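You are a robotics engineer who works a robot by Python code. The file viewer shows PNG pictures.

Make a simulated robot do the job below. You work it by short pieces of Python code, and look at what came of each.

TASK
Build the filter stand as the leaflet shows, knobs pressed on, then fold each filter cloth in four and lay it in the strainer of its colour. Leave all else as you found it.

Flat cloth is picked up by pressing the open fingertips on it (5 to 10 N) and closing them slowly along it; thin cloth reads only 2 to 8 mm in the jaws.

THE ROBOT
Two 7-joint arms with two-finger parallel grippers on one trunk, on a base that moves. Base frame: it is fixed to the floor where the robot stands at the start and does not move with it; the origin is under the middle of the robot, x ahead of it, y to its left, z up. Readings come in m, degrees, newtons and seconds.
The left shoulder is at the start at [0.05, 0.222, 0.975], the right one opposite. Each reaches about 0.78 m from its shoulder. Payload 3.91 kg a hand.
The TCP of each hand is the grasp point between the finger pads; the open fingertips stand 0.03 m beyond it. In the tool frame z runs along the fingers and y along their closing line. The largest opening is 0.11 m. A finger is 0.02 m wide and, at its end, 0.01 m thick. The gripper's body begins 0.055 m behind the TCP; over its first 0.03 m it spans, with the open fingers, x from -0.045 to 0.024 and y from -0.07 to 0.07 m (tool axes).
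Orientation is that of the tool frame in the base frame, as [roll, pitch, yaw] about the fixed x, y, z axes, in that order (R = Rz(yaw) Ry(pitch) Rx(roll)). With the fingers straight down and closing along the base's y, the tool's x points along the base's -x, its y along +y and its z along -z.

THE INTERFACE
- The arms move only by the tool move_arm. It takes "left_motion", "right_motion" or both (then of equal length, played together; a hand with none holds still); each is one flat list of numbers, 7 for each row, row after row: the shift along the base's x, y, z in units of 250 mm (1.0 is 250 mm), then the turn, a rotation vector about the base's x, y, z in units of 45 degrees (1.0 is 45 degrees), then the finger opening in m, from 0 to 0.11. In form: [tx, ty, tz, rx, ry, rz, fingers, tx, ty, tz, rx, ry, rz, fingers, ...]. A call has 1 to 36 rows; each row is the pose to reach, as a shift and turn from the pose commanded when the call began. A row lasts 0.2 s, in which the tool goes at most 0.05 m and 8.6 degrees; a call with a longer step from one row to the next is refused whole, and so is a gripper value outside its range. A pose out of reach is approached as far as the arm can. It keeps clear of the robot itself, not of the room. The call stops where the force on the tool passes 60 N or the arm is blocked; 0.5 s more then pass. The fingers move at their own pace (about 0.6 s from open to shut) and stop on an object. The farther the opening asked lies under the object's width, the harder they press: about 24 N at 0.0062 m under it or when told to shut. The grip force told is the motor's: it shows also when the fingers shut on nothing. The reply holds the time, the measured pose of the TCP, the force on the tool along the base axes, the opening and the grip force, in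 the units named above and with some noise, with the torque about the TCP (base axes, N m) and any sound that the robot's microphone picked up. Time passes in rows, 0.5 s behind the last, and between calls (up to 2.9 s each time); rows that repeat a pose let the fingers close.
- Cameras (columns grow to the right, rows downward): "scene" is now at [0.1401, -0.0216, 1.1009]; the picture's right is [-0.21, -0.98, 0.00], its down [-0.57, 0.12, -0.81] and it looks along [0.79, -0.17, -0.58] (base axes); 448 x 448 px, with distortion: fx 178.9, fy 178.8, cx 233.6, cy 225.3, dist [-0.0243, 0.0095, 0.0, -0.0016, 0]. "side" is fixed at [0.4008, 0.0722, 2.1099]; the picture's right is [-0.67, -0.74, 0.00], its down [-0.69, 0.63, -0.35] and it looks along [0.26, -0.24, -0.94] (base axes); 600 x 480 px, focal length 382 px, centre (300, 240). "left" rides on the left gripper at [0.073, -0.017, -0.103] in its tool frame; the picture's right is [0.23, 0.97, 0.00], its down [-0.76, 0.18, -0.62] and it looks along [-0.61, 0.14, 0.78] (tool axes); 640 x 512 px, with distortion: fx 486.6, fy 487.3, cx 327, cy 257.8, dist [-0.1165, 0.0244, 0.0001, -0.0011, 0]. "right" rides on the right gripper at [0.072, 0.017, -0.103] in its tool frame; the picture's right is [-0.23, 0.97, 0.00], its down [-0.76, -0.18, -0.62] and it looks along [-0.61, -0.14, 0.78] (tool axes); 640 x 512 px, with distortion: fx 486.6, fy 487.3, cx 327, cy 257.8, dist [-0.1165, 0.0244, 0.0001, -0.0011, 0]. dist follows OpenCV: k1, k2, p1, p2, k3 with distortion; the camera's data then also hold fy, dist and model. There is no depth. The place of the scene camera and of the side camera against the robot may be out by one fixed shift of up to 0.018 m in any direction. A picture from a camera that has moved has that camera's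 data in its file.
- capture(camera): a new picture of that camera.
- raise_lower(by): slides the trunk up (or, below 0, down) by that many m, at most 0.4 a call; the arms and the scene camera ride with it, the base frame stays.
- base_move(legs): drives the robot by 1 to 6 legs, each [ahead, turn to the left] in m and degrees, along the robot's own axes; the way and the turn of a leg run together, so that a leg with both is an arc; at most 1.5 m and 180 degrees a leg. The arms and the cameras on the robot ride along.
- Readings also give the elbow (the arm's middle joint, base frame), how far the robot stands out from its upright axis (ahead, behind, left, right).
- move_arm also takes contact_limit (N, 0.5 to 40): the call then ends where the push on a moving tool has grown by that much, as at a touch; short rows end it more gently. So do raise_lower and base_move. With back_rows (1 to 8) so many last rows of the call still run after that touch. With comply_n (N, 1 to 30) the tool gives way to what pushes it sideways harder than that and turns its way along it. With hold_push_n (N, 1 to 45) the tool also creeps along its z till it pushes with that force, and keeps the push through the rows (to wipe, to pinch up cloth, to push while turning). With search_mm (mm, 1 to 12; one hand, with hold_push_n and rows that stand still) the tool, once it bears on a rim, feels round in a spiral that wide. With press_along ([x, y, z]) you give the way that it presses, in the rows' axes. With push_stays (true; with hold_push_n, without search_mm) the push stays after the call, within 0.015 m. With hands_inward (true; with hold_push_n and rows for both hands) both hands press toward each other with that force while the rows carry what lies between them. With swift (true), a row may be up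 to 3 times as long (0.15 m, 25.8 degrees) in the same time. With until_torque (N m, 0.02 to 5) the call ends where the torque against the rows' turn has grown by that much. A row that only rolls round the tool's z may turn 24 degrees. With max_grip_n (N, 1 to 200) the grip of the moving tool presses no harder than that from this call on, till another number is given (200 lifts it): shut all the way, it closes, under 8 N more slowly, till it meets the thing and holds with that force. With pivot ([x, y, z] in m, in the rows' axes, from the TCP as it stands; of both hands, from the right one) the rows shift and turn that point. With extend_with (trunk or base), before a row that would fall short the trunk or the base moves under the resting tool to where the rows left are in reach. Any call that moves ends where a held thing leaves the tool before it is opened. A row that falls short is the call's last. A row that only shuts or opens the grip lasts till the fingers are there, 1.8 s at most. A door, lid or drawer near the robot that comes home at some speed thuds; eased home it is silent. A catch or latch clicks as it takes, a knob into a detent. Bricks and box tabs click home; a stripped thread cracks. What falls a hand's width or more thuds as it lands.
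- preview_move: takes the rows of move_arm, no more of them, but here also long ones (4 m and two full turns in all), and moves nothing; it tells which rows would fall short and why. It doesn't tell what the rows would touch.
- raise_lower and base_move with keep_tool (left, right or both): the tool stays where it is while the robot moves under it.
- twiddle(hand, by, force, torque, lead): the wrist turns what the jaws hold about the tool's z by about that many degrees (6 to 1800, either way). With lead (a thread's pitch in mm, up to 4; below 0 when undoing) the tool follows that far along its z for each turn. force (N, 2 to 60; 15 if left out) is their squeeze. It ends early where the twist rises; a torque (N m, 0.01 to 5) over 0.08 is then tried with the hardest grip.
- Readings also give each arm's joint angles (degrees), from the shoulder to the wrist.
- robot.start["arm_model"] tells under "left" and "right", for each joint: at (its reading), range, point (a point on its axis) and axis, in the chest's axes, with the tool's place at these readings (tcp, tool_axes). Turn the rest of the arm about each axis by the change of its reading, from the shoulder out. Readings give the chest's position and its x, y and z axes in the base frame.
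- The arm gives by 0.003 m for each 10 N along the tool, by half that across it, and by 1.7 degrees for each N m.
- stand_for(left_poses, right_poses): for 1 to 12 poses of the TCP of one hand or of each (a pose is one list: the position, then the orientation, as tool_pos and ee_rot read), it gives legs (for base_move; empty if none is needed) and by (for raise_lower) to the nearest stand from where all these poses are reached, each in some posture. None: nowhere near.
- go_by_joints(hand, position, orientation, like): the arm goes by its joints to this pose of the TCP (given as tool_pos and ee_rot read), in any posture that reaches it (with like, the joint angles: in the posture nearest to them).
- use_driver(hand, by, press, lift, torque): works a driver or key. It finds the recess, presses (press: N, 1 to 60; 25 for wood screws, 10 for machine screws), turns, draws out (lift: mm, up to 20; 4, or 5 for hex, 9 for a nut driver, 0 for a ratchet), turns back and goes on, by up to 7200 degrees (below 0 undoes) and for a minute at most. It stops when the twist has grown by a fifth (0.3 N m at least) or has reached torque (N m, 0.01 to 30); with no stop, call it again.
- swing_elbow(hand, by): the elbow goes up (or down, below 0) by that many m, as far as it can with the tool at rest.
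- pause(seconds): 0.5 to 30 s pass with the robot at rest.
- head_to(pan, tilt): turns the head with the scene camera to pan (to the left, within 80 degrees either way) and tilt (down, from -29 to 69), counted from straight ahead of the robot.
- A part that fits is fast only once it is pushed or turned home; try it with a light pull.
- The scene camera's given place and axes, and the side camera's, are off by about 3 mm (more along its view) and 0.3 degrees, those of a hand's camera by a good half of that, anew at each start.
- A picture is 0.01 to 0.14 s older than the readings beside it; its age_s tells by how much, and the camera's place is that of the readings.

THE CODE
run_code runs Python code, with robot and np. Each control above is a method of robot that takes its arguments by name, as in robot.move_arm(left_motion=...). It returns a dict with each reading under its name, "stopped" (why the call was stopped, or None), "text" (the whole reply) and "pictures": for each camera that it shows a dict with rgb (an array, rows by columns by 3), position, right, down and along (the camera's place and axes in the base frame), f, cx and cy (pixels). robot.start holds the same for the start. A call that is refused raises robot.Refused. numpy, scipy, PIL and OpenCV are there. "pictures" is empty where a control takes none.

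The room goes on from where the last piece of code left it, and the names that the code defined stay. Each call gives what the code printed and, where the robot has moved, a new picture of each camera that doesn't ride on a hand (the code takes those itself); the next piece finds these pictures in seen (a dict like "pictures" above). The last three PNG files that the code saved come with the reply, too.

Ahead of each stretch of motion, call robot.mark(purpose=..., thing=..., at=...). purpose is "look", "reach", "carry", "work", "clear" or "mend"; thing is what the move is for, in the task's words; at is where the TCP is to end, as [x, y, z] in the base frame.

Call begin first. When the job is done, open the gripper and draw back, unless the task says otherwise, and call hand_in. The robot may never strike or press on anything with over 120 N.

Request:
begin()

```text
The code runs in /workdir/runs/start0.
t: 0.0
left_tool_pos: [0.3885, 0.1097, 1.069]
left_ee_rot: [-180.0, 0.0, -179.9]
left_force: [0.0, 0.0, 0.0]
left_moment: [0.0, 0.0, 0.0]
left_gripper_width: 0.11
left_finger_force: 0.2
left_joint angles: [146.8, 24.5, -114.7, 85.9, -40.4, 98.1, -126.6]
left_elbow: [0.209, 0.329, 1.203]
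right_tool_pos: [0.3191, -0.2466, 1.0291]
right_ee_rot: [-180.0, -0.3, 179.8]
right_force: [0.0, 0.0, 0.0]
right_moment: [0.0, 0.0, 0.0]
right_gripper_width: 0.11
right_finger_force: 0.1
right_joint angles: [-9.5, 133.2, 40.2, 111.0, -40.9, 94.5, -137.2]
right_elbow: [0.1, -0.43, 1.183]
trunk travel left (down, up): [-0.217, 0.265]
robot x, y, heading: [-0.0027, -0.0009, -0.1]
stands out: [0.44, 0.29, 0.4, 0.5]
chest position: [0.0, -0.0, 0.975]
chest axes: [[1.0, 0.0, 0.0], [0.0, 1.0, 0.0], [0.0, 0.0, 1.0]]
head pan, tilt: [-12.2, 35.6]
at 0 s; pictures: scene, side
```

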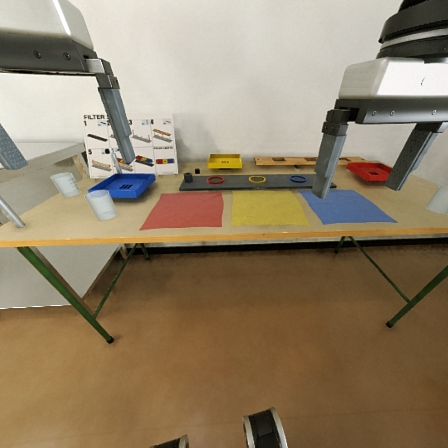

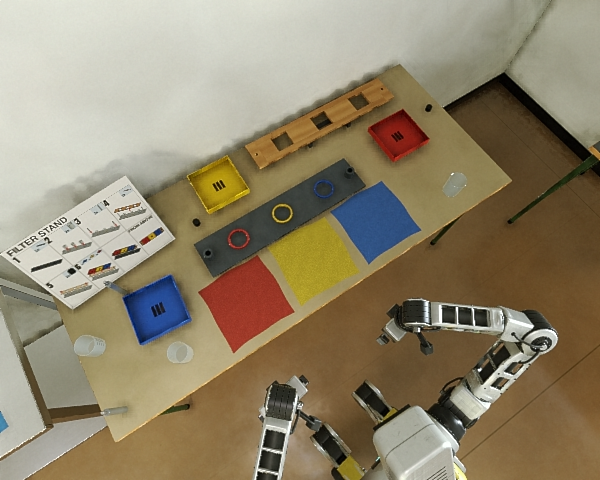

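```python
from PIL import Image
import cv2, os
print(robot.start.keys())
for k,v in robot.start['pictures'].items():
    print(k,{a:(b if a!='rgb' else b.shape) for a,b in v.items()})
print(robot.start['arm_model'])
print(robot.start['text'])
S=robot.start['pictures']
def save(img,name,scale=1,box=None):
    if isinstance(img,dict): img=img['rgb']
    if box is not None: img=img[box[1]:box[3],box[0]:box[2]]
    img=np.ascontiguousarray(img).astype(np.uint8)
    if scale!=1: img=cv2.resize(img,None,fx=scale,fy=scale,interpolation=cv2.INTER_CUBIC)
    Image.fromarray(img).save(name)
save(S['side'],'a.png',6,(0,160,190,320))
save(S['scene'],'b.png',4,(30,100,440,250))
save(S['side'],'c.png',3,(0,50,530,450))
```

```text
dict_keys(['stopped', 'text', 't', 'left_tool_pos', 'left_ee_rot', 'left_force', 'left_moment', 'left_gripper_width', 'left_finger_force', 'left_joint angles', 'left_elbow', 'right_tool_pos', 'right_ee_rot', 'right_force', 'right_moment', 'right_gripper_width', 'right_finger_force', 'right_joint angles', 'right_elbow', 'trunk travel left (down, up)', 'robot x, y, heading', 'stands out', 'chest position', 'chest axes', 'head pan, tilt', 'pictures', 'arm_model'])
scene {'position': array([ 0.1401, -0.0216,  1.1009]), 'right': array([-0.2114, -0.9774,  0.    ]), 'down': array([-0.5694,  0.1232, -0.8128]), 'along': array([ 0.7944, -0.1718, -0.5826]), 'f': 178.9, 'cx': 233.6, 'cy': 225.3, 'fy': 178.8, 'dist': array([-0.0243,  0.0095,  0.    , -0.0016,  0.    ]), 'model': 'radial', 'age_s': 0.048, 'rgb': (448, 448, 3)}
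right {'position': array([ 0.2469, -0.228 ,  1.1326]), 'right': array([ 0.2319,  0.9728, -0.0012]), 'down': array([ 0.7637, -0.1813,  0.6195]), 'along': array([ 0.6025, -0.1446, -0.7849]), 'f': 486.6, 'cx': 327.0, 'cy': 257.8, 'fy': 487.3, 'dist': array([-1.165e-01,  2.440e-02,  1.000e-04, -1.100e-03,  0.000e+00]), 'model': 'radial', 'age_s': 0.045, 'rgb': (512, 640, 3)}
left {'position': array([0.3152, 0.0931, 1.1722]), 'right': array([-2.273e-01,  9.738e-01,  4.000e-04]), 'down': array([0.7615, 0.1775, 0.6234]), 'along': array([ 0.607 ,  0.142 , -0.7819]), 'f': 486.6, 'cx': 327.0, 'cy': 257.8, 'fy': 487.3, 'dist': array([-1.165e-01,  2.440e-02,  1.000e-04, -1.100e-03,  0.000e+00]), 'model': 'radial', 'age_s': 0.033, 'rgb': (512, 640, 3)}
side {'position': array([0.4008, 0.0722, 2.1099]), 'right': array([-0.6739, -0.7388,  0.    ]), 'down': array([-0.6919,  0.6312, -0.3505]), 'along': array([ 0.259 , -0.2362, -0.9366]), 'f': 381.9, 'cx': 300.0, 'cy': 240.0, 'age_s': 0.035, 'rgb': (480, 600, 3)}
{'left': {'at': [146.82, 24.5, -114.71, 85.88, -40.43, 98.11, -126.56], 'range': [[-66.0, 170.0], [-23.0, 147.0], [-147.0, 147.0], [2.0, 144.0], [-164.0, 164.0], [-115.0, 115.0], [-172.0, 172.0]], 'point': [[0.05, 0.1578, 0.0], [0.05, 0.2222, 0.0], [0.0945, 0.2593, 0.068], [0.2093, 0.3291, 0.2284], [0.2729, 0.2653, 0.2564], [0.3885, 0.1097, 0.2841], [0.3885, 0.1097, 0.2291]], 'axis': [[0.0, -1.0, 0.0], [-0.8369, 0.0, 0.5473], [-0.498, -0.4147, -0.7616], [0.6654, 0.3804, -0.6423], [-0.5904, 0.7947, -0.1411], [0.8027, 0.5964, -0.0003], [0.0002, 0.0002, 1.0]], 'slides': [False, False, False, False, False, False, False], 'tcp': [0.3885, 0.1097, 0.0941], 'tool_axes': [[-1.0, -0.0009, 0.0002], [-0.0009, 1.0, -0.0002], [-0.0002, -0.0002, -1.0]]}, 'right': {'at': [-9.53, 133.25, 40.24, 110.96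, -40.89, 94.48, -137.23], 'range': [[-66.0, 170.0], [-23.0, 147.0], [-147.0, 147.0], [2.0, 144.0], [-164.0, 164.0], [-115.0, 115.0], [-172.0, 172.0]], 'point': [[0.05, -0.1578, 0.0], [0.05, -0.2222, 0.0], [0.0601, -0.2873, 0.0603], [0.1004, -0.4302, 0.2078], [0.1762, -0.3785, 0.2297], [0.3202, -0.2465, 0.2441], [0.3199, -0.2466, 0.1891]], 'axis': [[0.0, -1.0, 0.0], [-0.9862, 0.0, 0.1656], [0.1134, -0.7284, 0.6757], [-0.5451, 0.523, 0.6553], [0.7352, 0.6739, 0.0737], [-0.6759, 0.737, 0.0032], [-0.0054, -0.0006, -1.0]], 'slides': [False, False, False, False, False, False, False], 'tcp': [0.3191, -0.2466, 0.0541], 'tool_axes': [[-1.0, 0.0042, 0.0054], [0.0042, 1.0, -0.0006], [-0.0054, -0.0006, -1.0]]}}
t: 0.0
left_tool_pos: [0.3885, 0.1097, 1.069]
left_ee_rot: [-180.0, 0.0, -179.9]
left_force: [0.0, 0.0, 0.0]
left_moment: [0.0, 0.0, 0.0]
left_gripper_width: 0.11
left_finger_force: 0.2
left_joint angles: [146.8, 24.5, -114.7, 85.9, -40.4, 98.1, -126.6]
left_elbow: [0.209, 0.329, 1.203]
right_tool_pos: [0.3191, -0.2466, 1.0291]
right_ee_rot: [-180.0, -0.3, 179.8]
right_force: [0.0, 0.0, 0.0]
right_moment: [0.0, 0.0, 0.0]
right_gripper_width: 0.11
right_finger_force: 0.1
right_joint angles: [-9.5, 133.2, 40.2, 111.0, -40.9, 94.5, -137.2]
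right_elbow: [0.1, -0.43, 1.183]
trunk travel left (down, up): [-0.217, 0.265]
robot x, y, heading: [-0.0027, -0.0009, -0.1]
stands out: [0.44, 0.29, 0.4, 0.5]
chest position: [0.0, -0.0, 0.975]
chest axes: [[1.0, 0.0, 0.0], [0.0, 1.0, 0.0], [0.0, 0.0, 1.0]]
head pan, tilt: [-12.2, 35.6]
at 0 s; pictures: a.png, b.png, c.png
```

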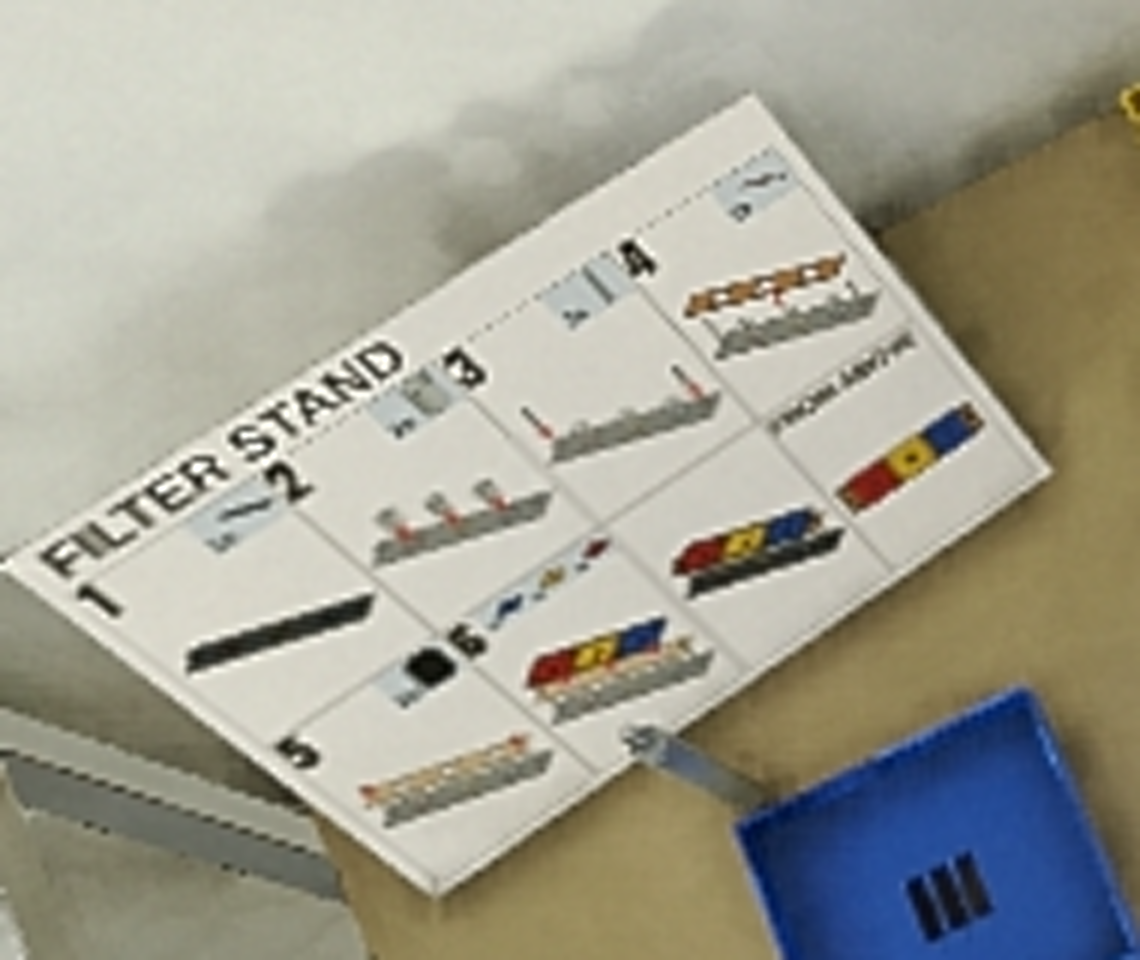

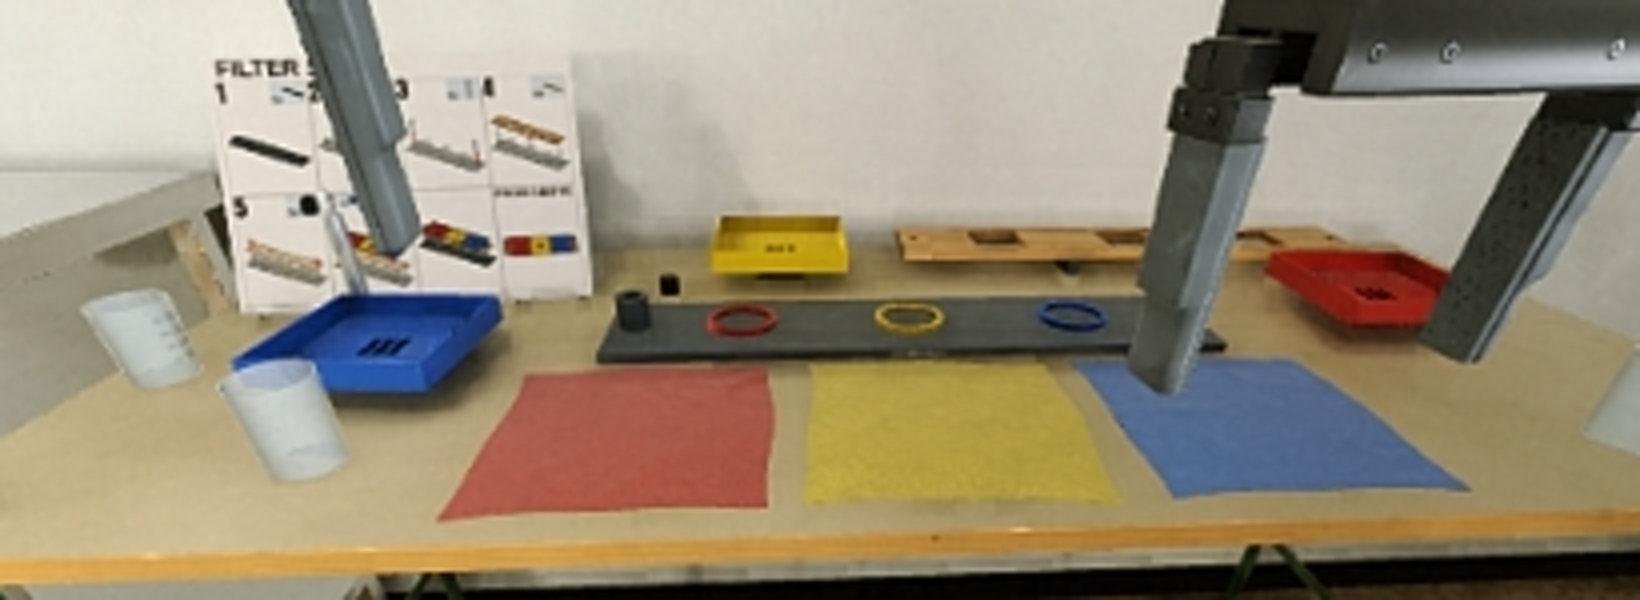

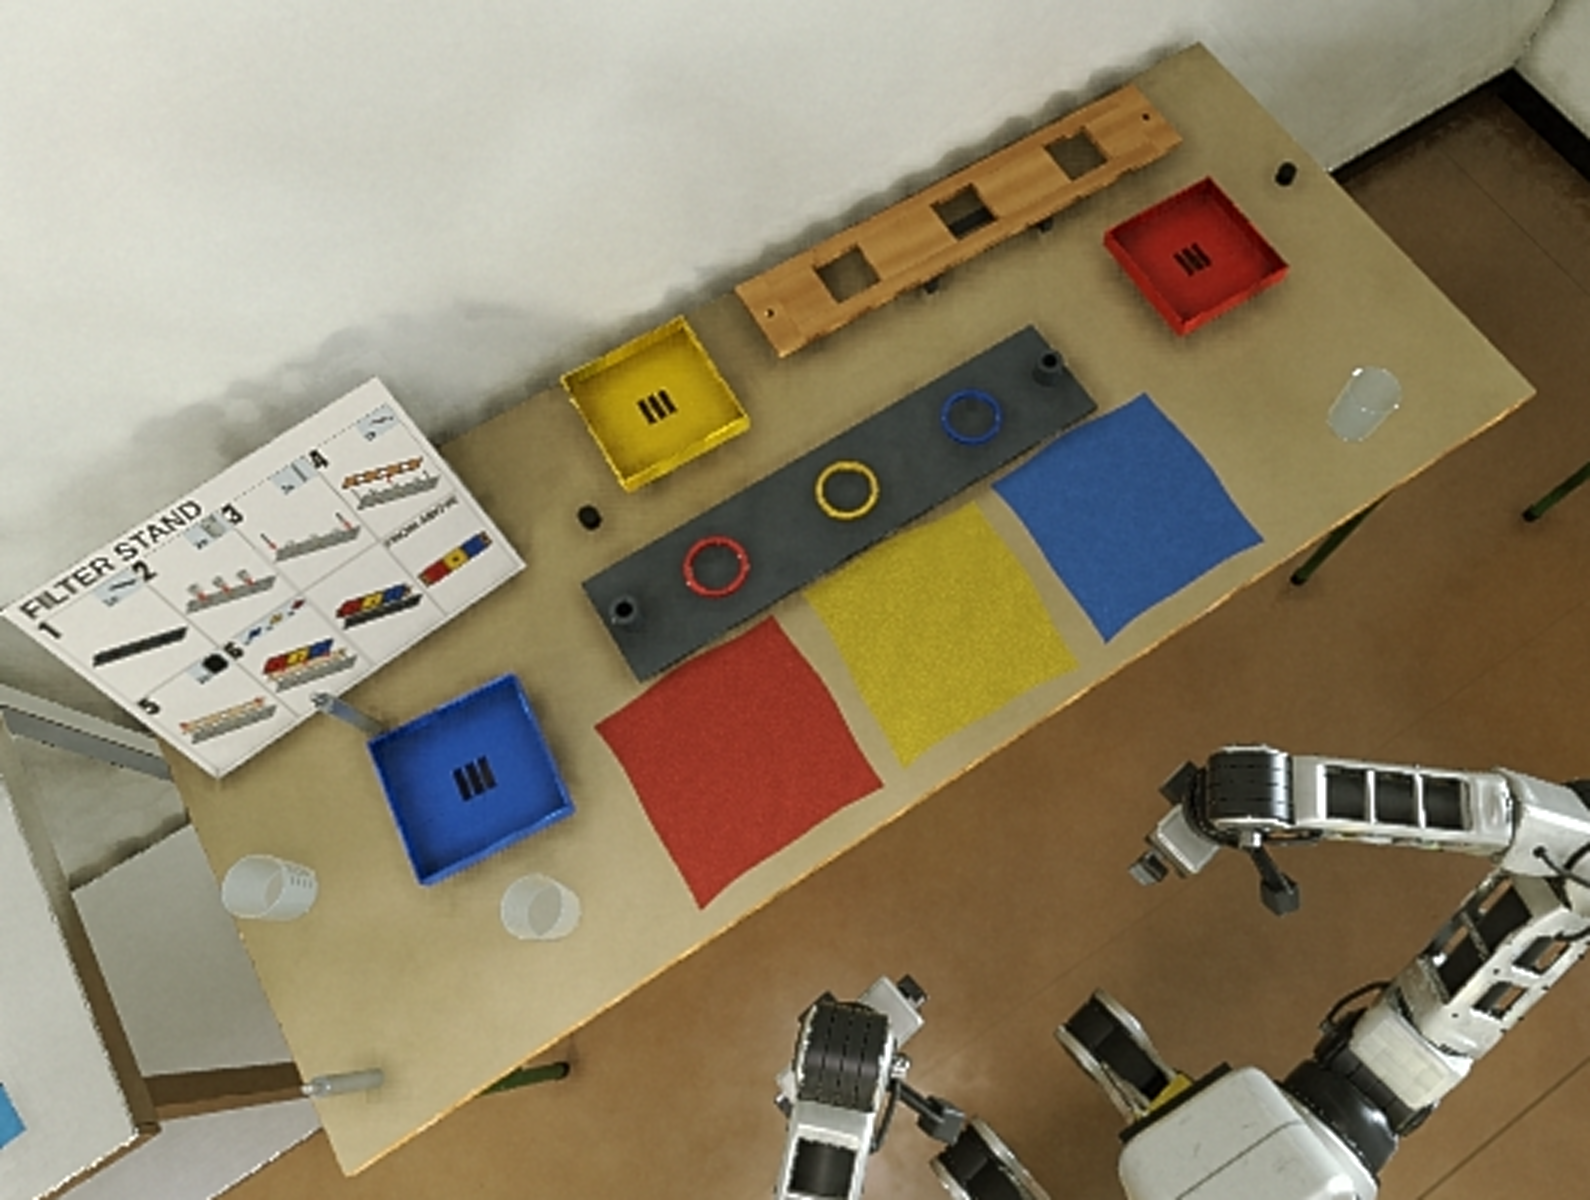

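```python
from scipy.spatial.transform import Rotation as Rot
np.set_printoptions(precision=4,suppress=True,linewidth=150)
def ray(c,u,v):
    fx=c['f']; fy=c.get('fy',fx)
    if 'dist' in c and c['dist'] is not None:
        K=np.array([[fx,0,c['cx']],[0,fy,c['cy']],[0,0,1.]])
        p=cv2.undistortPointsIter(np.array([[[u,v]]],float),K,np.array(c['dist'],float),None,None,(cv2.TERM_CRITERIA_COUNT|cv2.TERM_CRITERIA_EPS,50,1e-9))[0,0]
    else: p=((u-c['cx'])/fx,(v-c['cy'])/fy)
    d=p[0]*np.array(c['right'])+p[1]*np.array(c['down'])+np.array(c['along'])
    return np.array(c['position'],float),d/np.linalg.norm(d)
def onz(c,u,v,z):
    o,d=ray(c,u,v); return o+d*(z-o[2])/d[2]
def proj(c,P):
    P=np.atleast_2d(np.array(P,float))-np.array(c['position'])
    z=P@np.array(c['along']); x=P@np.array(c['right'])/z; y=P@np.array(c['down'])/z
    if 'dist' in c and c['dist'] is not None:
        k1,k2,p1,p2,k3=c['dist']; r2=x*x+y*y; g=1+k1*r2+k2*r2*r2+k3*r2**3
        x,y=x*g+2*p1*x*y+p2*(r2+2*x*x), y*g+p1*(r2+2*y*y)+2*p2*x*y
    return np.squeeze(np.stack([c['f']*x+c['cx'],c.get('fy',c['f'])*y+c['cy']],1))
def tri(*obs):
    A=np.zeros((3,3));b=np.zeros(3);R=[]
    for c,u,v in obs:
        o,d=ray(c,u,v);M=np.eye(3)-np.outer(d,d);A+=M;b+=M@o;R.append((o,M))
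    p=np.linalg.solve(A,b)
    return p,np.array([np.linalg.norm(M@(p-o)) for o,M in R])
sc=S['scene'];sd=S['side']
def B(u,v): return (sc,(u+.5)/4-.5+30,(v+.5)/4-.5+100)
def C(u,v): return (sd,(u+.5)/3-.5,(v+.5)/3-.5+50)
for n,b,c in [('red NL',(440,520),(701,909)),('red NR',(768,507),(883,786)),('red FL',(526,377),(595,726)),('red FR',(768,369),(773,617)),
 ('yel NL',(806,502),(904,768)),('yel NR',(1122,503),(1079,664)),('yel FL',(808,365),(802,592)),('yel FR',(1045,362),(973,502)),
 ('blu NL',(1175,497),(1107,643)),('blu NR',(1470,489),(1265,542)),('blu FL',(1073,364),(992,485)),('blu FR',(1290,359),(1144,393)),
 ('ring r',(741,318),(716,566)),('ring y',(908,317),(847,490)),('ring b',(1071,315),(971,416)),('sockL',(631,294),(624,609)),('knob',(670,284),(589,517)),
 ('post top',(330,202),(318,702)),('cupA top',(268,374),(532,907)),('cupB top',(125,300),(255,887)),('shelf NL',(903,255),(783,356)),('shelf FL',(897,229),(736,290)),
 ('ystr NL',(710,251),(628,488)),('ystr FL',(720,216),(561,378)),('ystr FR',(844,216),(682,318)),
 ('leaf TL',(213,60),(0,610)),('leaf TR',(570,57),(376,377)),('leaf BR',(593,295),(526,566)),('leaf BL',(240,313),(219,778))]:
    print(n,*tri(B(*b),C(*c)))
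save(S['left'],'a.png');save(S['right'],'b.png')
```

```text
red NL [0.6238 0.1702 0.7734] [0.0037 0.0037]
red NR [ 0.5867 -0.0747  0.7747] [0.0055 0.0055]
red FL [0.8706 0.1327 0.7733] [0.0028 0.0028]
red FR [ 0.8307 -0.1136  0.7756] [0.0057 0.0057]
yel NL [ 0.5854 -0.1056  0.7761] [0.0044 0.0044]
yel NR [ 0.5339 -0.3468  0.7757] [0.0052 0.0052]
yel FL [ 0.8312 -0.1589  0.7759] [0.0036 0.0036]
yel FR [ 0.7726 -0.3989  0.783 ] [0.0067 0.0067]
blu NL [ 0.529  -0.3896  0.7786] [0.0051 0.0051]
blu NR [ 0.4864 -0.6288  0.7808] [0.005 0.005]
blu FL [ 0.7754 -0.435   0.7762] [0.0062 0.0062]
blu FR [ 0.7347 -0.6735  0.7787] [0.0057 0.0057]
ring r [ 0.9206 -0.0996  0.799 ] [0.004 0.004]
ring y [ 0.8887 -0.2866  0.7972] [0.0047 0.0047]
ring b [ 0.8587 -0.4745  0.7965] [0.0053 0.0053]
sockL [0.9402 0.0183 0.8289] [0.0044 0.0044]
knob [ 1.0827 -0.0258  0.7899] [0.0051 0.0051]
post top [1.0402 0.3245 0.9195] [0.0064 0.0064]
cupA top [0.7313 0.2942 0.858 ] [0.0034 0.0034]
cupB top [0.945  0.4984 0.8589] [0.0034 0.0034]
shelf NL [ 1.086  -0.3466  0.807 ] [0.002 0.002]
shelf FL [ 1.203  -0.3697  0.81  ] [0.0069 0.0069]
ystr NL [ 1.0573 -0.0802  0.8363] [0.0044 0.0044]
ystr FL [ 1.2377 -0.1114  0.8338] [0.0043 0.0043]
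ystr FR [ 1.2032 -0.285   0.8326] [0.0088 0.0088]
leaf TL [1.2674 0.4795 1.0391] [0.0067 0.0067]
leaf TR [1.2395 0.0624 1.0364] [0.0043 0.0043]
leaf BR [1.087  0.0723 0.7815] [0.004 0.004]
leaf BL [1.1113 0.4916 0.784 ] [0.0019 0.0019]
at 0 s; pictures: a.png, b.png
```

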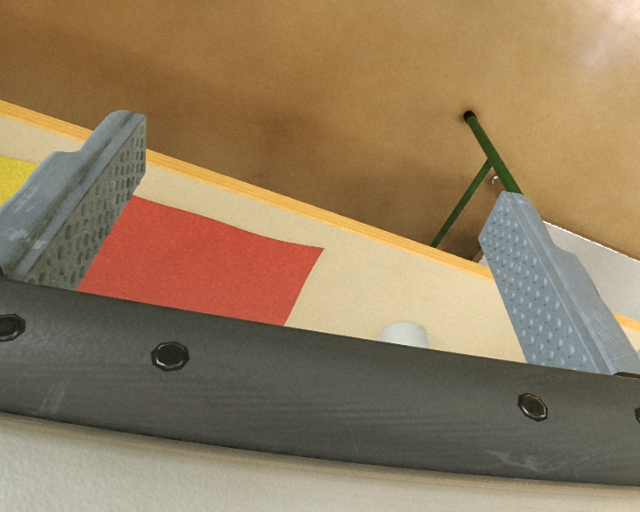

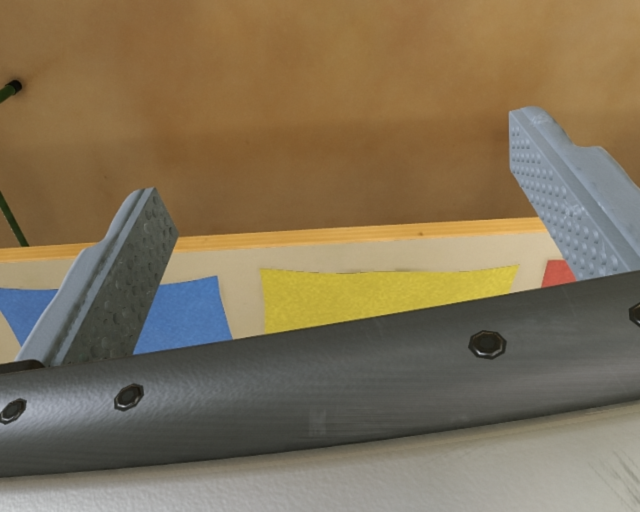

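```python
def cap(name,n=1):
    r=robot.capture(camera=name); c=dict(r['pictures'][name])
    if n>1:
        acc=c['rgb'].astype(float)
        for i in range(n-1): acc=acc+robot.capture(camera=name)['pictures'][name]['rgb']
        c['rgb']=(acc/n).round().astype(np.uint8)
    return c
r=robot.capture(camera='side'); print(r['text'])
sd=cap('side',6); sc=cap('scene',6)
def plan(c,z,x0,x1,y0,y1,res=0.001,yaw=0,org=(0,0),grid=0.1):
    # picture: up = +x', left = +y'
    xs=np.arange(x1,x0,-res);ys=np.arange(y1,y0,-res)
    X,Y=np.meshgrid(xs,ys,indexing='ij');a=np.radians(yaw)
    P=np.stack([org[0]+X*np.cos(a)-Y*np.sin(a),org[1]+X*np.sin(a)+Y*np.cos(a),np.full(X.shape,z)],-1).reshape(-1,3)
    uv=proj(c,P).reshape(X.shape+(2,)).astype(np.float32)
    Q=P-np.array(c['position']);zz=(Q@np.array(c['along'])); rr=np.hypot(Q@np.array(c['right']),Q@np.array(c['down']))/np.maximum(zz,1e-6)
    bad=((zz<0.01)|(rr>2.2)).reshape(X.shape);uv[bad]=-10
    im=cv2.remap(np.ascontiguousarray(c['rgb']),uv[...,0],uv[...,1],cv2.INTER_CUBIC)
    if grid:
        ov=im.copy()
        for x in np.arange(np.ceil(x0/grid)*grid,x1,grid):
            i=int(round((x1-x)/res));cv2.line(ov,(0,i),(im.shape[1],i),(0,255,255),1);cv2.putText(im,'%.2f'%x,(2,i-2),0,0.4,(255,0,255),1);cv2.putText(ov,'%.2f'%x,(2,i-2),0,0.4,(255,0,255),1)
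        for y in np.arange(np.ceil(y0/grid)*grid,y1,grid):
            j=int(round((y1-y)/res));cv2.line(ov,(j,0),(j,im.shape[0]),(0,255,255),1);cv2.putText(im,'%.2f'%y,(j+2,12),0,0.4,(255,0,255),1);cv2.putText(ov,'%.2f'%y,(j+2,12),0,0.4,(255,0,255),1)
        im=cv2.addWeighted(im,0.7,ov,0.3,0)
    return im
save(plan(sd,0.775,0.1,1.45,-1.2,0.8,0.00125),'a.png')
# leaflet rectified
def quad(c,pts,w,h):
    H=cv2.getPerspectiveTransform(np.float32(pts),np.float32([[0,0],[w,0],[w,h],[0,h]]))
    return cv2.warpPerspective(np.ascontiguousarray(c['rgb']),H,(w,h),flags=cv2.INTER_CUBIC)
save(quad(sd,[(-0.5,253),(125,175.5),(175,238.5),(72.7,309)],1260,900),'b.png')
print(cap('side').keys())
```

```text
taken
dict_keys(['position', 'right', 'down', 'along', 'f', 'cx', 'cy', 'age_s', 'rgb'])
at 0 s; pictures: a.png, b.png
```

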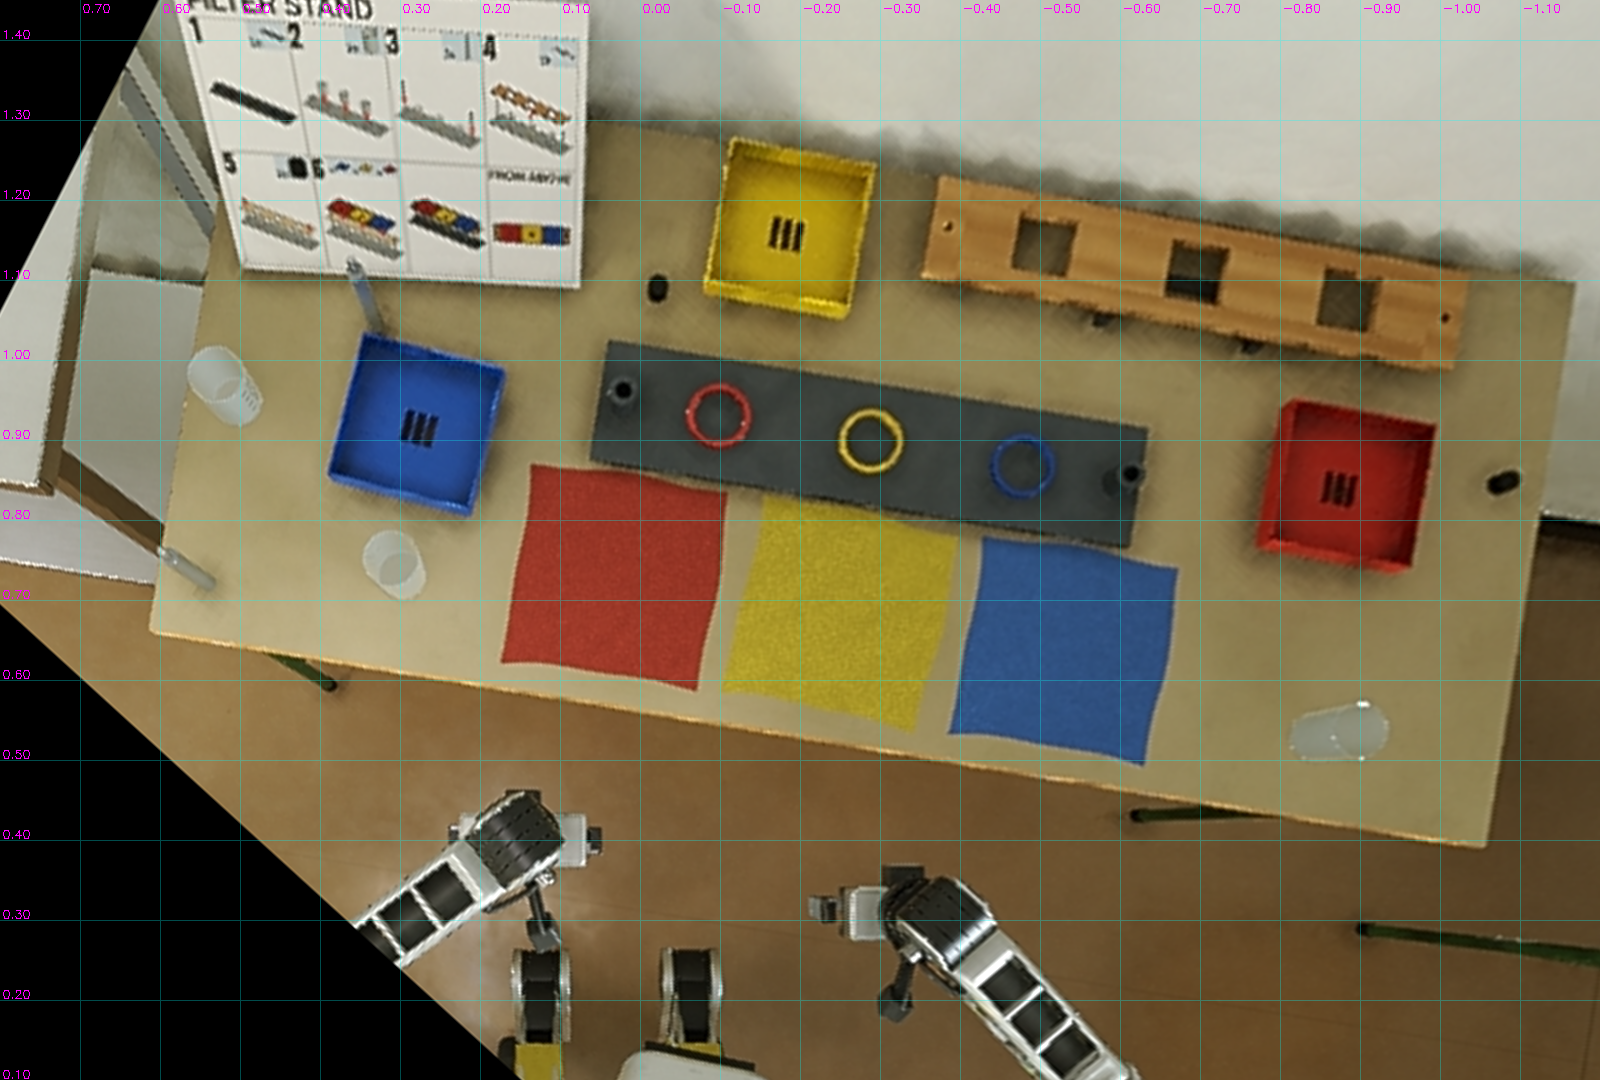

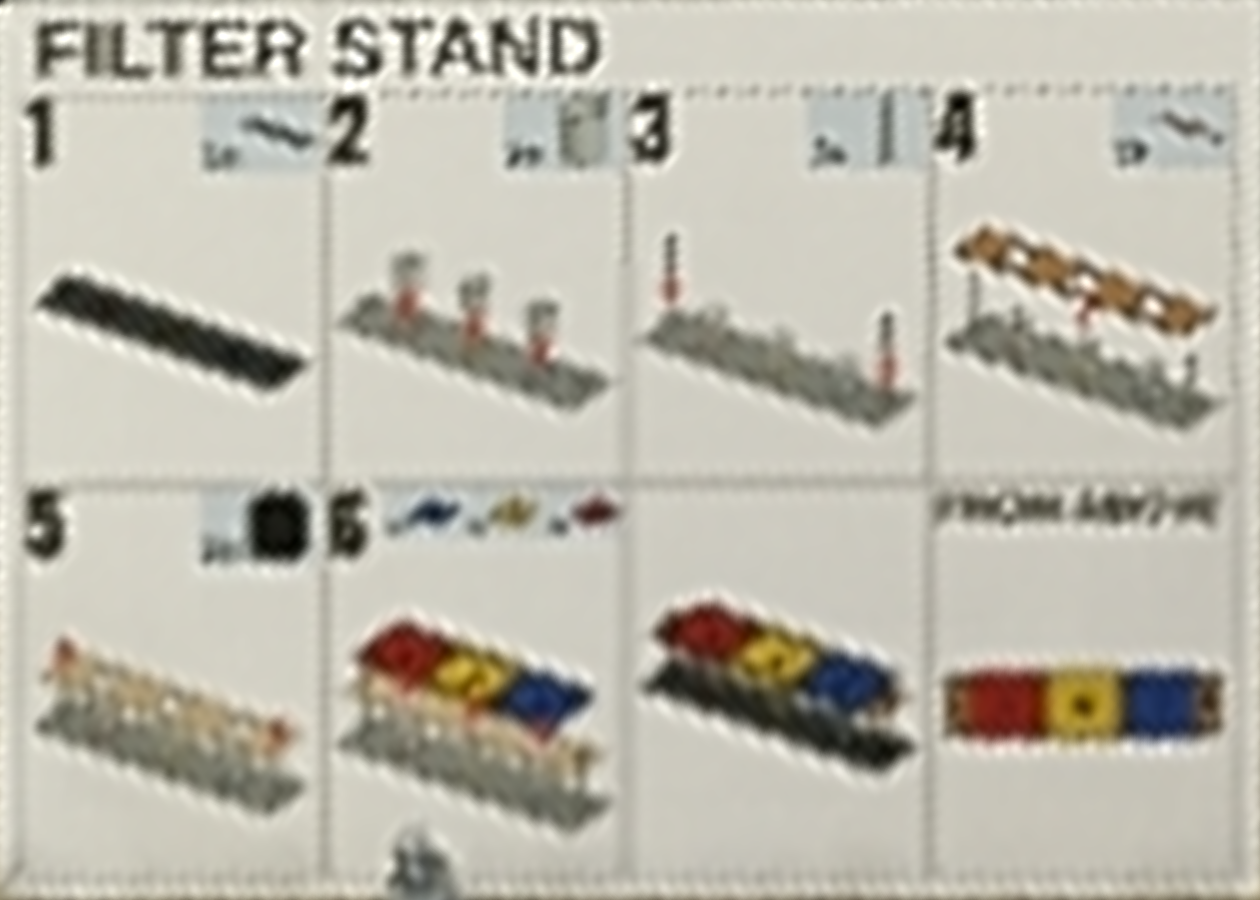

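```python
AM=robot.start['arm_model']
class Arm:
    def __init__(s,m):
        s.q0=np.array(m['at']);s.lim=np.array(m['range']);s.p=np.array(m['point']);s.a=np.array(m['axis']);s.a/=np.linalg.norm(s.a,axis=1)[:,None]
        s.t=np.array(m['tcp']);s.R=Rot.from_matrix(np.array(m['tool_axes']).T).as_matrix()
    def fk(s,q,full=False):
        R=np.eye(3);t=np.zeros(3);P=[];A=[]
        for i in range(7):
            P.append(R@s.p[i]+t);A.append(R@s.a[i])
            th=np.radians(q[i]-s.q0[i]);k=s.a[i];K=np.array([[0,-k[2],k[1]],[k[2],0,-k[0]],[-k[1],k[0],0]])
            Ri=np.eye(3)+np.sin(th)*K+(1-np.cos(th))*K@K
            t=R@(s.p[i]-Ri@s.p[i])+t;R=R@Ri
        if full: return R@s.t+t,R@s.R,np.array(P),np.array(A)
        return R@s.t+t,R@s.R
arms={h:Arm(AM[h]) for h in ('left','right')}
a=arms['left']
print('upper',np.linalg.norm(a.p[3]-a.p[1]),'fore',np.linalg.norm(a.p[5]-a.p[3]),'hand',np.linalg.norm(a.t-a.p[5]))
for e in (2,20,40,60,90,144):
    q=a.q0.copy();q[3]=e;_,_,P,A=a.fk(q,True);print(e,np.linalg.norm(P[5]-P[1]))
print(a.fk(np.zeros(7),True))
print(arms['right'].fk(np.zeros(7),True))
print(tri((sc,262,413),(sd,360,390)),tri((sc,172,437),(sd,315,428)))
YAW=-9.2
save(plan(sd,0.81,0.85,1.3,-1.0,0.2,0.00075,yaw=YAW),'a.png')
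save(sc,'b.png',8,(230,140,400,200))
save(sd,'c.png',7,(235,65,440,200))
```

```text
upper 0.2982794997984273 fore 0.288706581151175 hand 0.19
2 0.5862296467089797
20 0.5836737130372595
40 0.5639971167044427
60 0.5271891563322532
90 0.442439709016584
144 0.2192086160680053
(array([ 0.0499,  0.2223, -0.7756]), array([[-1.    ,  0.0001, -0.0001],
       [ 0.0001,  1.    , -0.0001],
       [ 0.0001, -0.0001, -1.    ]]), array([[ 0.05  ,  0.1578,  0.    ],
       [ 0.05  ,  0.2222,  0.    ],
       [ 0.05  ,  0.2223, -0.0893],
       [ 0.07  ,  0.2223, -0.2976],
       [ 0.05  ,  0.2223, -0.3898],
       [ 0.0499,  0.2223, -0.5856],
       [ 0.0499,  0.2222, -0.6406]]), array([[ 0.    , -1.    ,  0.    ],
       [ 1.    ,  0.    , -0.0001],
       [ 0.    , -0.    ,  1.    ],
       [-0.    , -1.    ,  0.0001],
       [ 0.0001, -0.    ,  1.    ],
       [-0.0001, -1.    ,  0.0001],
       [ 0.0001,  0.0001,  1.    ]]))
(array([ 0.0499, -0.222 , -0.7757]), array([[-1.    , -0.    , -0.0002],
       [-0.    ,  1.    ,  0.0001],
       [ 0.0002,  0.0001, -1.    ]]), array([[ 0.05  , -0.1578,  0.    ],
       [ 0.05  , -0.2222,  0.    ],
       [ 0.05  , -0.2221, -0.0893],
       [ 0.07  , -0.2221, -0.2976],
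       [ 0.0499, -0.2221, -0.3898],
       [ 0.05  , -0.2221, -0.5857],
       [ 0.05  , -0.2221, -0.6407]]), array([[ 0.    , -1.    ,  0.    ],
       [-1.    ,  0.    ,  0.    ],
       [-0.0001,  0.    , -1.    ],
       [-0.0001, -1.    , -0.0001],
       [-0.0001,  0.0001, -1.    ],
       [-0.0001, -1.    , -0.0001],
       [-0.0002,  0.    , -1.    ]]))
(array([ 0.2128, -0.1027,  0.4287]), array([0.0117, 0.0117])) (array([0.2295, 0.1413, 0.3171]), array([0.0056, 0.0056]))
at 0 s; pictures: a.png, b.png, c.png
```

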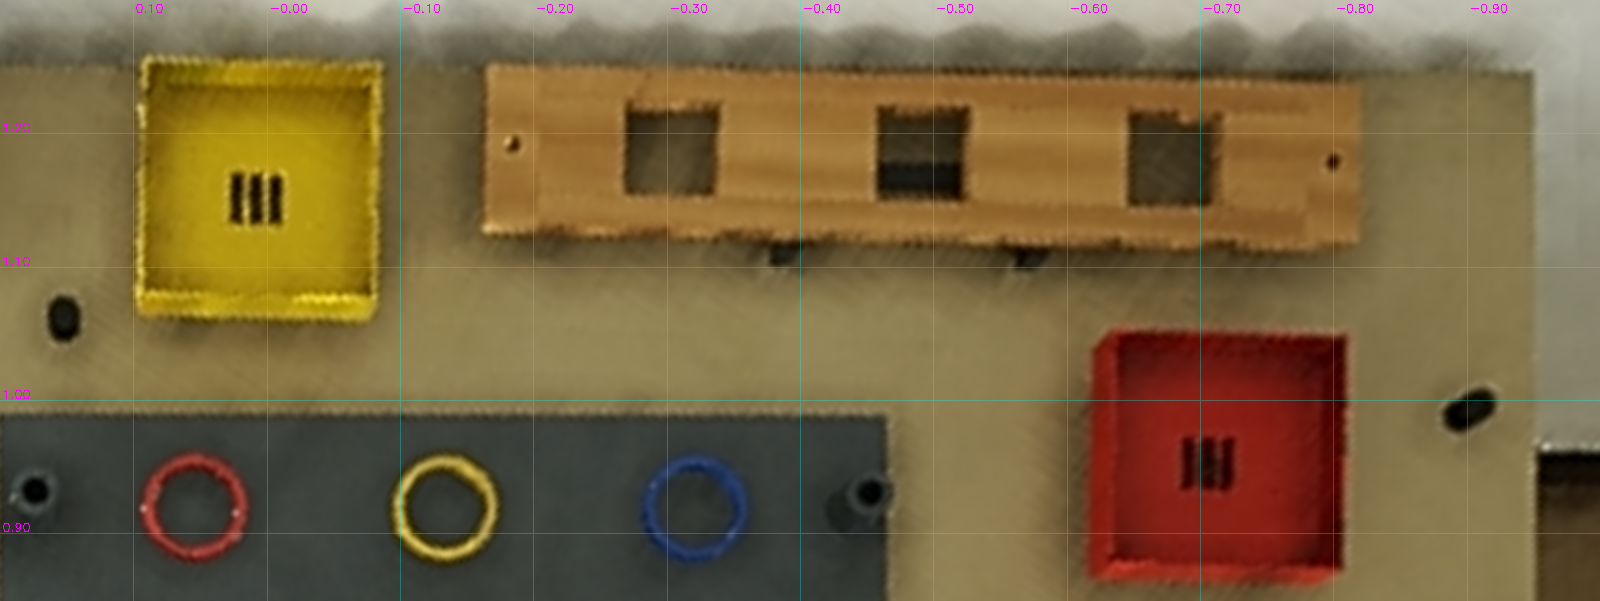

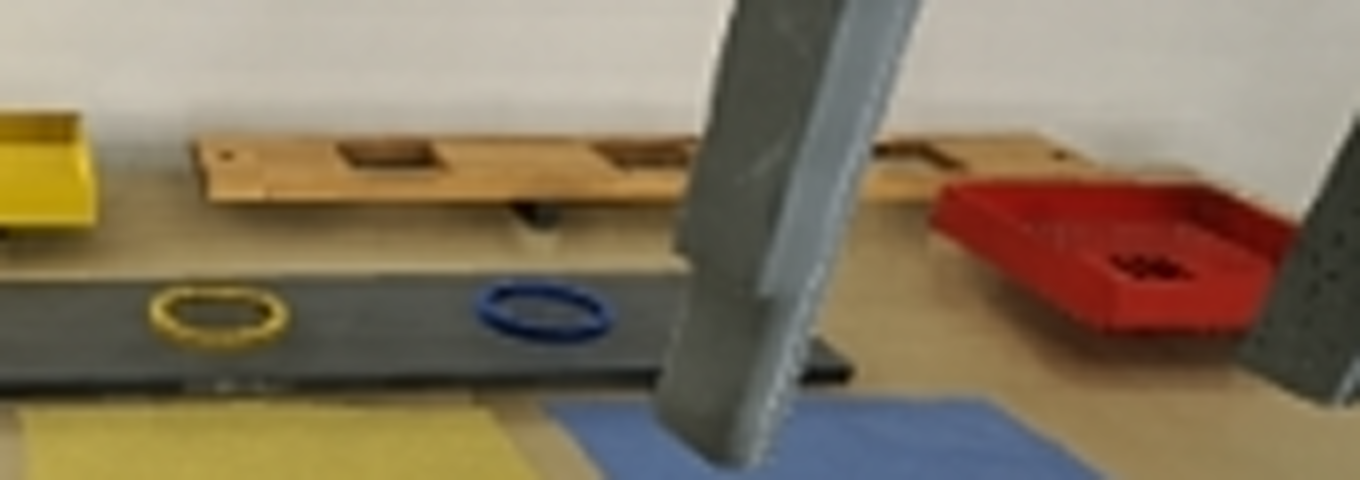

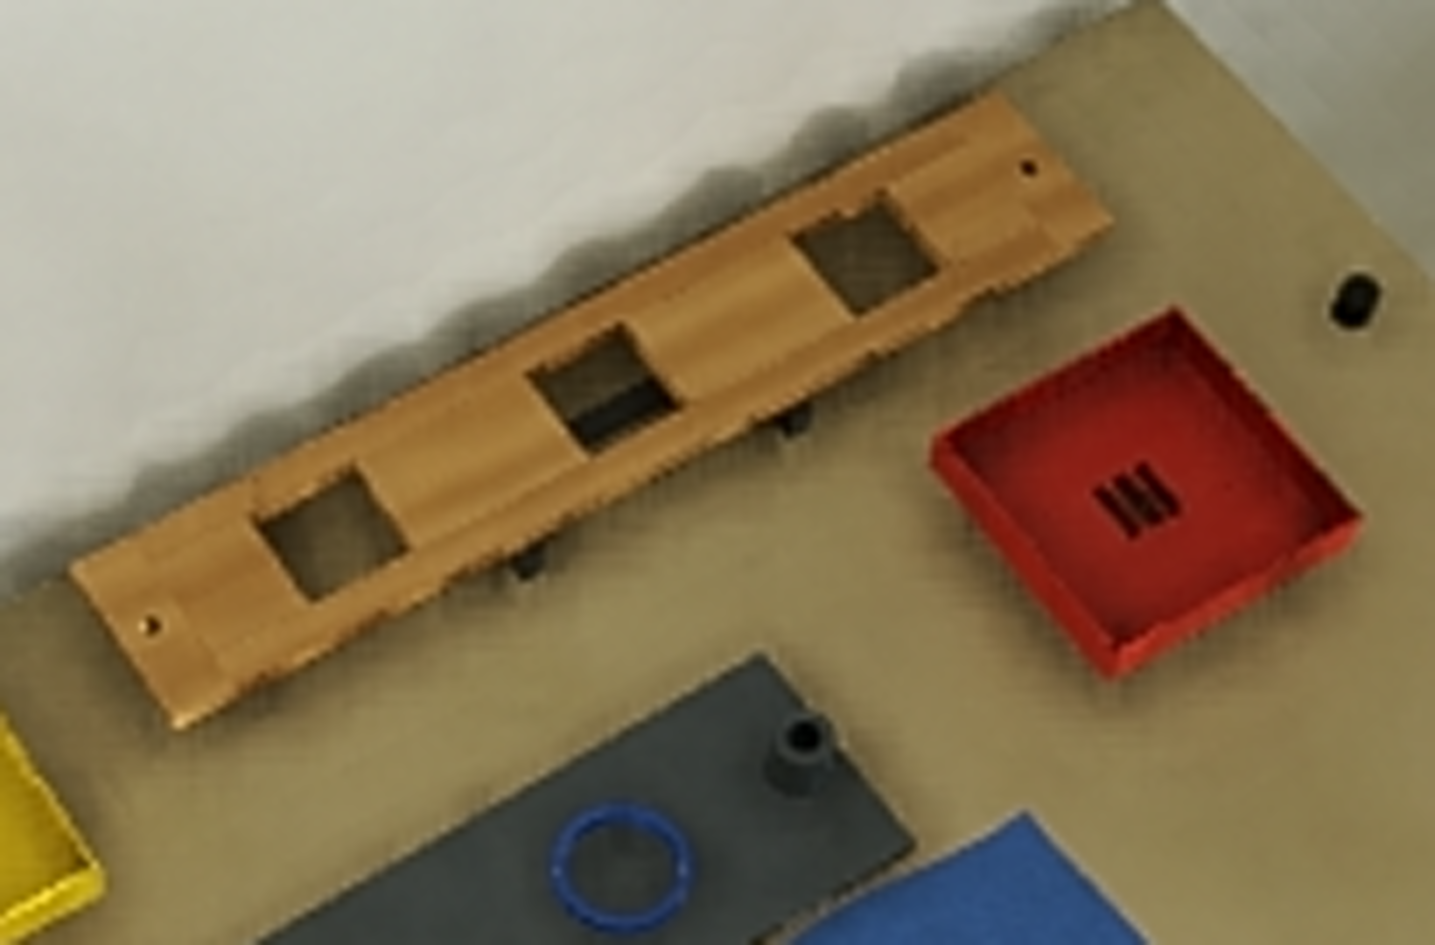

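```python
Rt=Rot.from_euler('z',YAW,degrees=True).as_matrix()
def T(x,y,z): return Rt@np.array([x,y,z],float)      # table -> base
def Ti(p): return np.array(p,float)@Rt                # base -> table
def eul(R): return Rot.from_matrix(R).as_euler('xyz',degrees=True)
DOWN=np.diag([-1.,1,-1])
def ori(yaw=0,tilt=0,spin=0):
    # heading yaw in the table frame, fingers leaning forward by tilt, then spun about the fingers
    return Rt@Rot.from_euler('z',yaw,degrees=True).as_matrix()@Rot.from_euler('y',-tilt,degrees=True).as_matrix()@DOWN@Rot.from_euler('z',spin,degrees=True).as_matrix()
def pose(p,R): return [float(x) for x in p]+[float(x) for x in eul(R)]
def sf(**k):
    try:
        r=robot.stand_for(**k); print(r['text'] if isinstance(r,dict) and 'text' in r else r)
    except Exception as e: print('ERR',e)
sf(right_poses=[pose(T(1.137,-0.49,0.83),ori(90))])
sf(left_poses=[pose(T(1.137,-0.30,0.83),ori(-90))],right_poses=[pose(T(1.137,-0.68,0.83),ori(90))])
sf(left_poses=[pose(T(0.923,0.17,0.95),ori(0))],right_poses=[pose(T(0.923,-0.45,0.95),ori(0))])
sf(left_poses=[pose(T(1.03,0.17,0.95),ori(0))],right_poses=[pose(T(1.03,-0.45,0.95),ori(0))])
save(sd,'a.png',5,(240,280,600,480))
save(sc,'b.png',3)
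```

```text
legs: [[0.0, -50.2], [0.5858, 0.0], [0.0, 80.2]]
by: -0.1
legs: None
by: None
legs: [[0.0, -31.0], [0.4373, 0.0], [0.0, 16.0]]
by: 0.1
legs: None
by: None
at 0 s; pictures: scene, side, a.png, b.png
```

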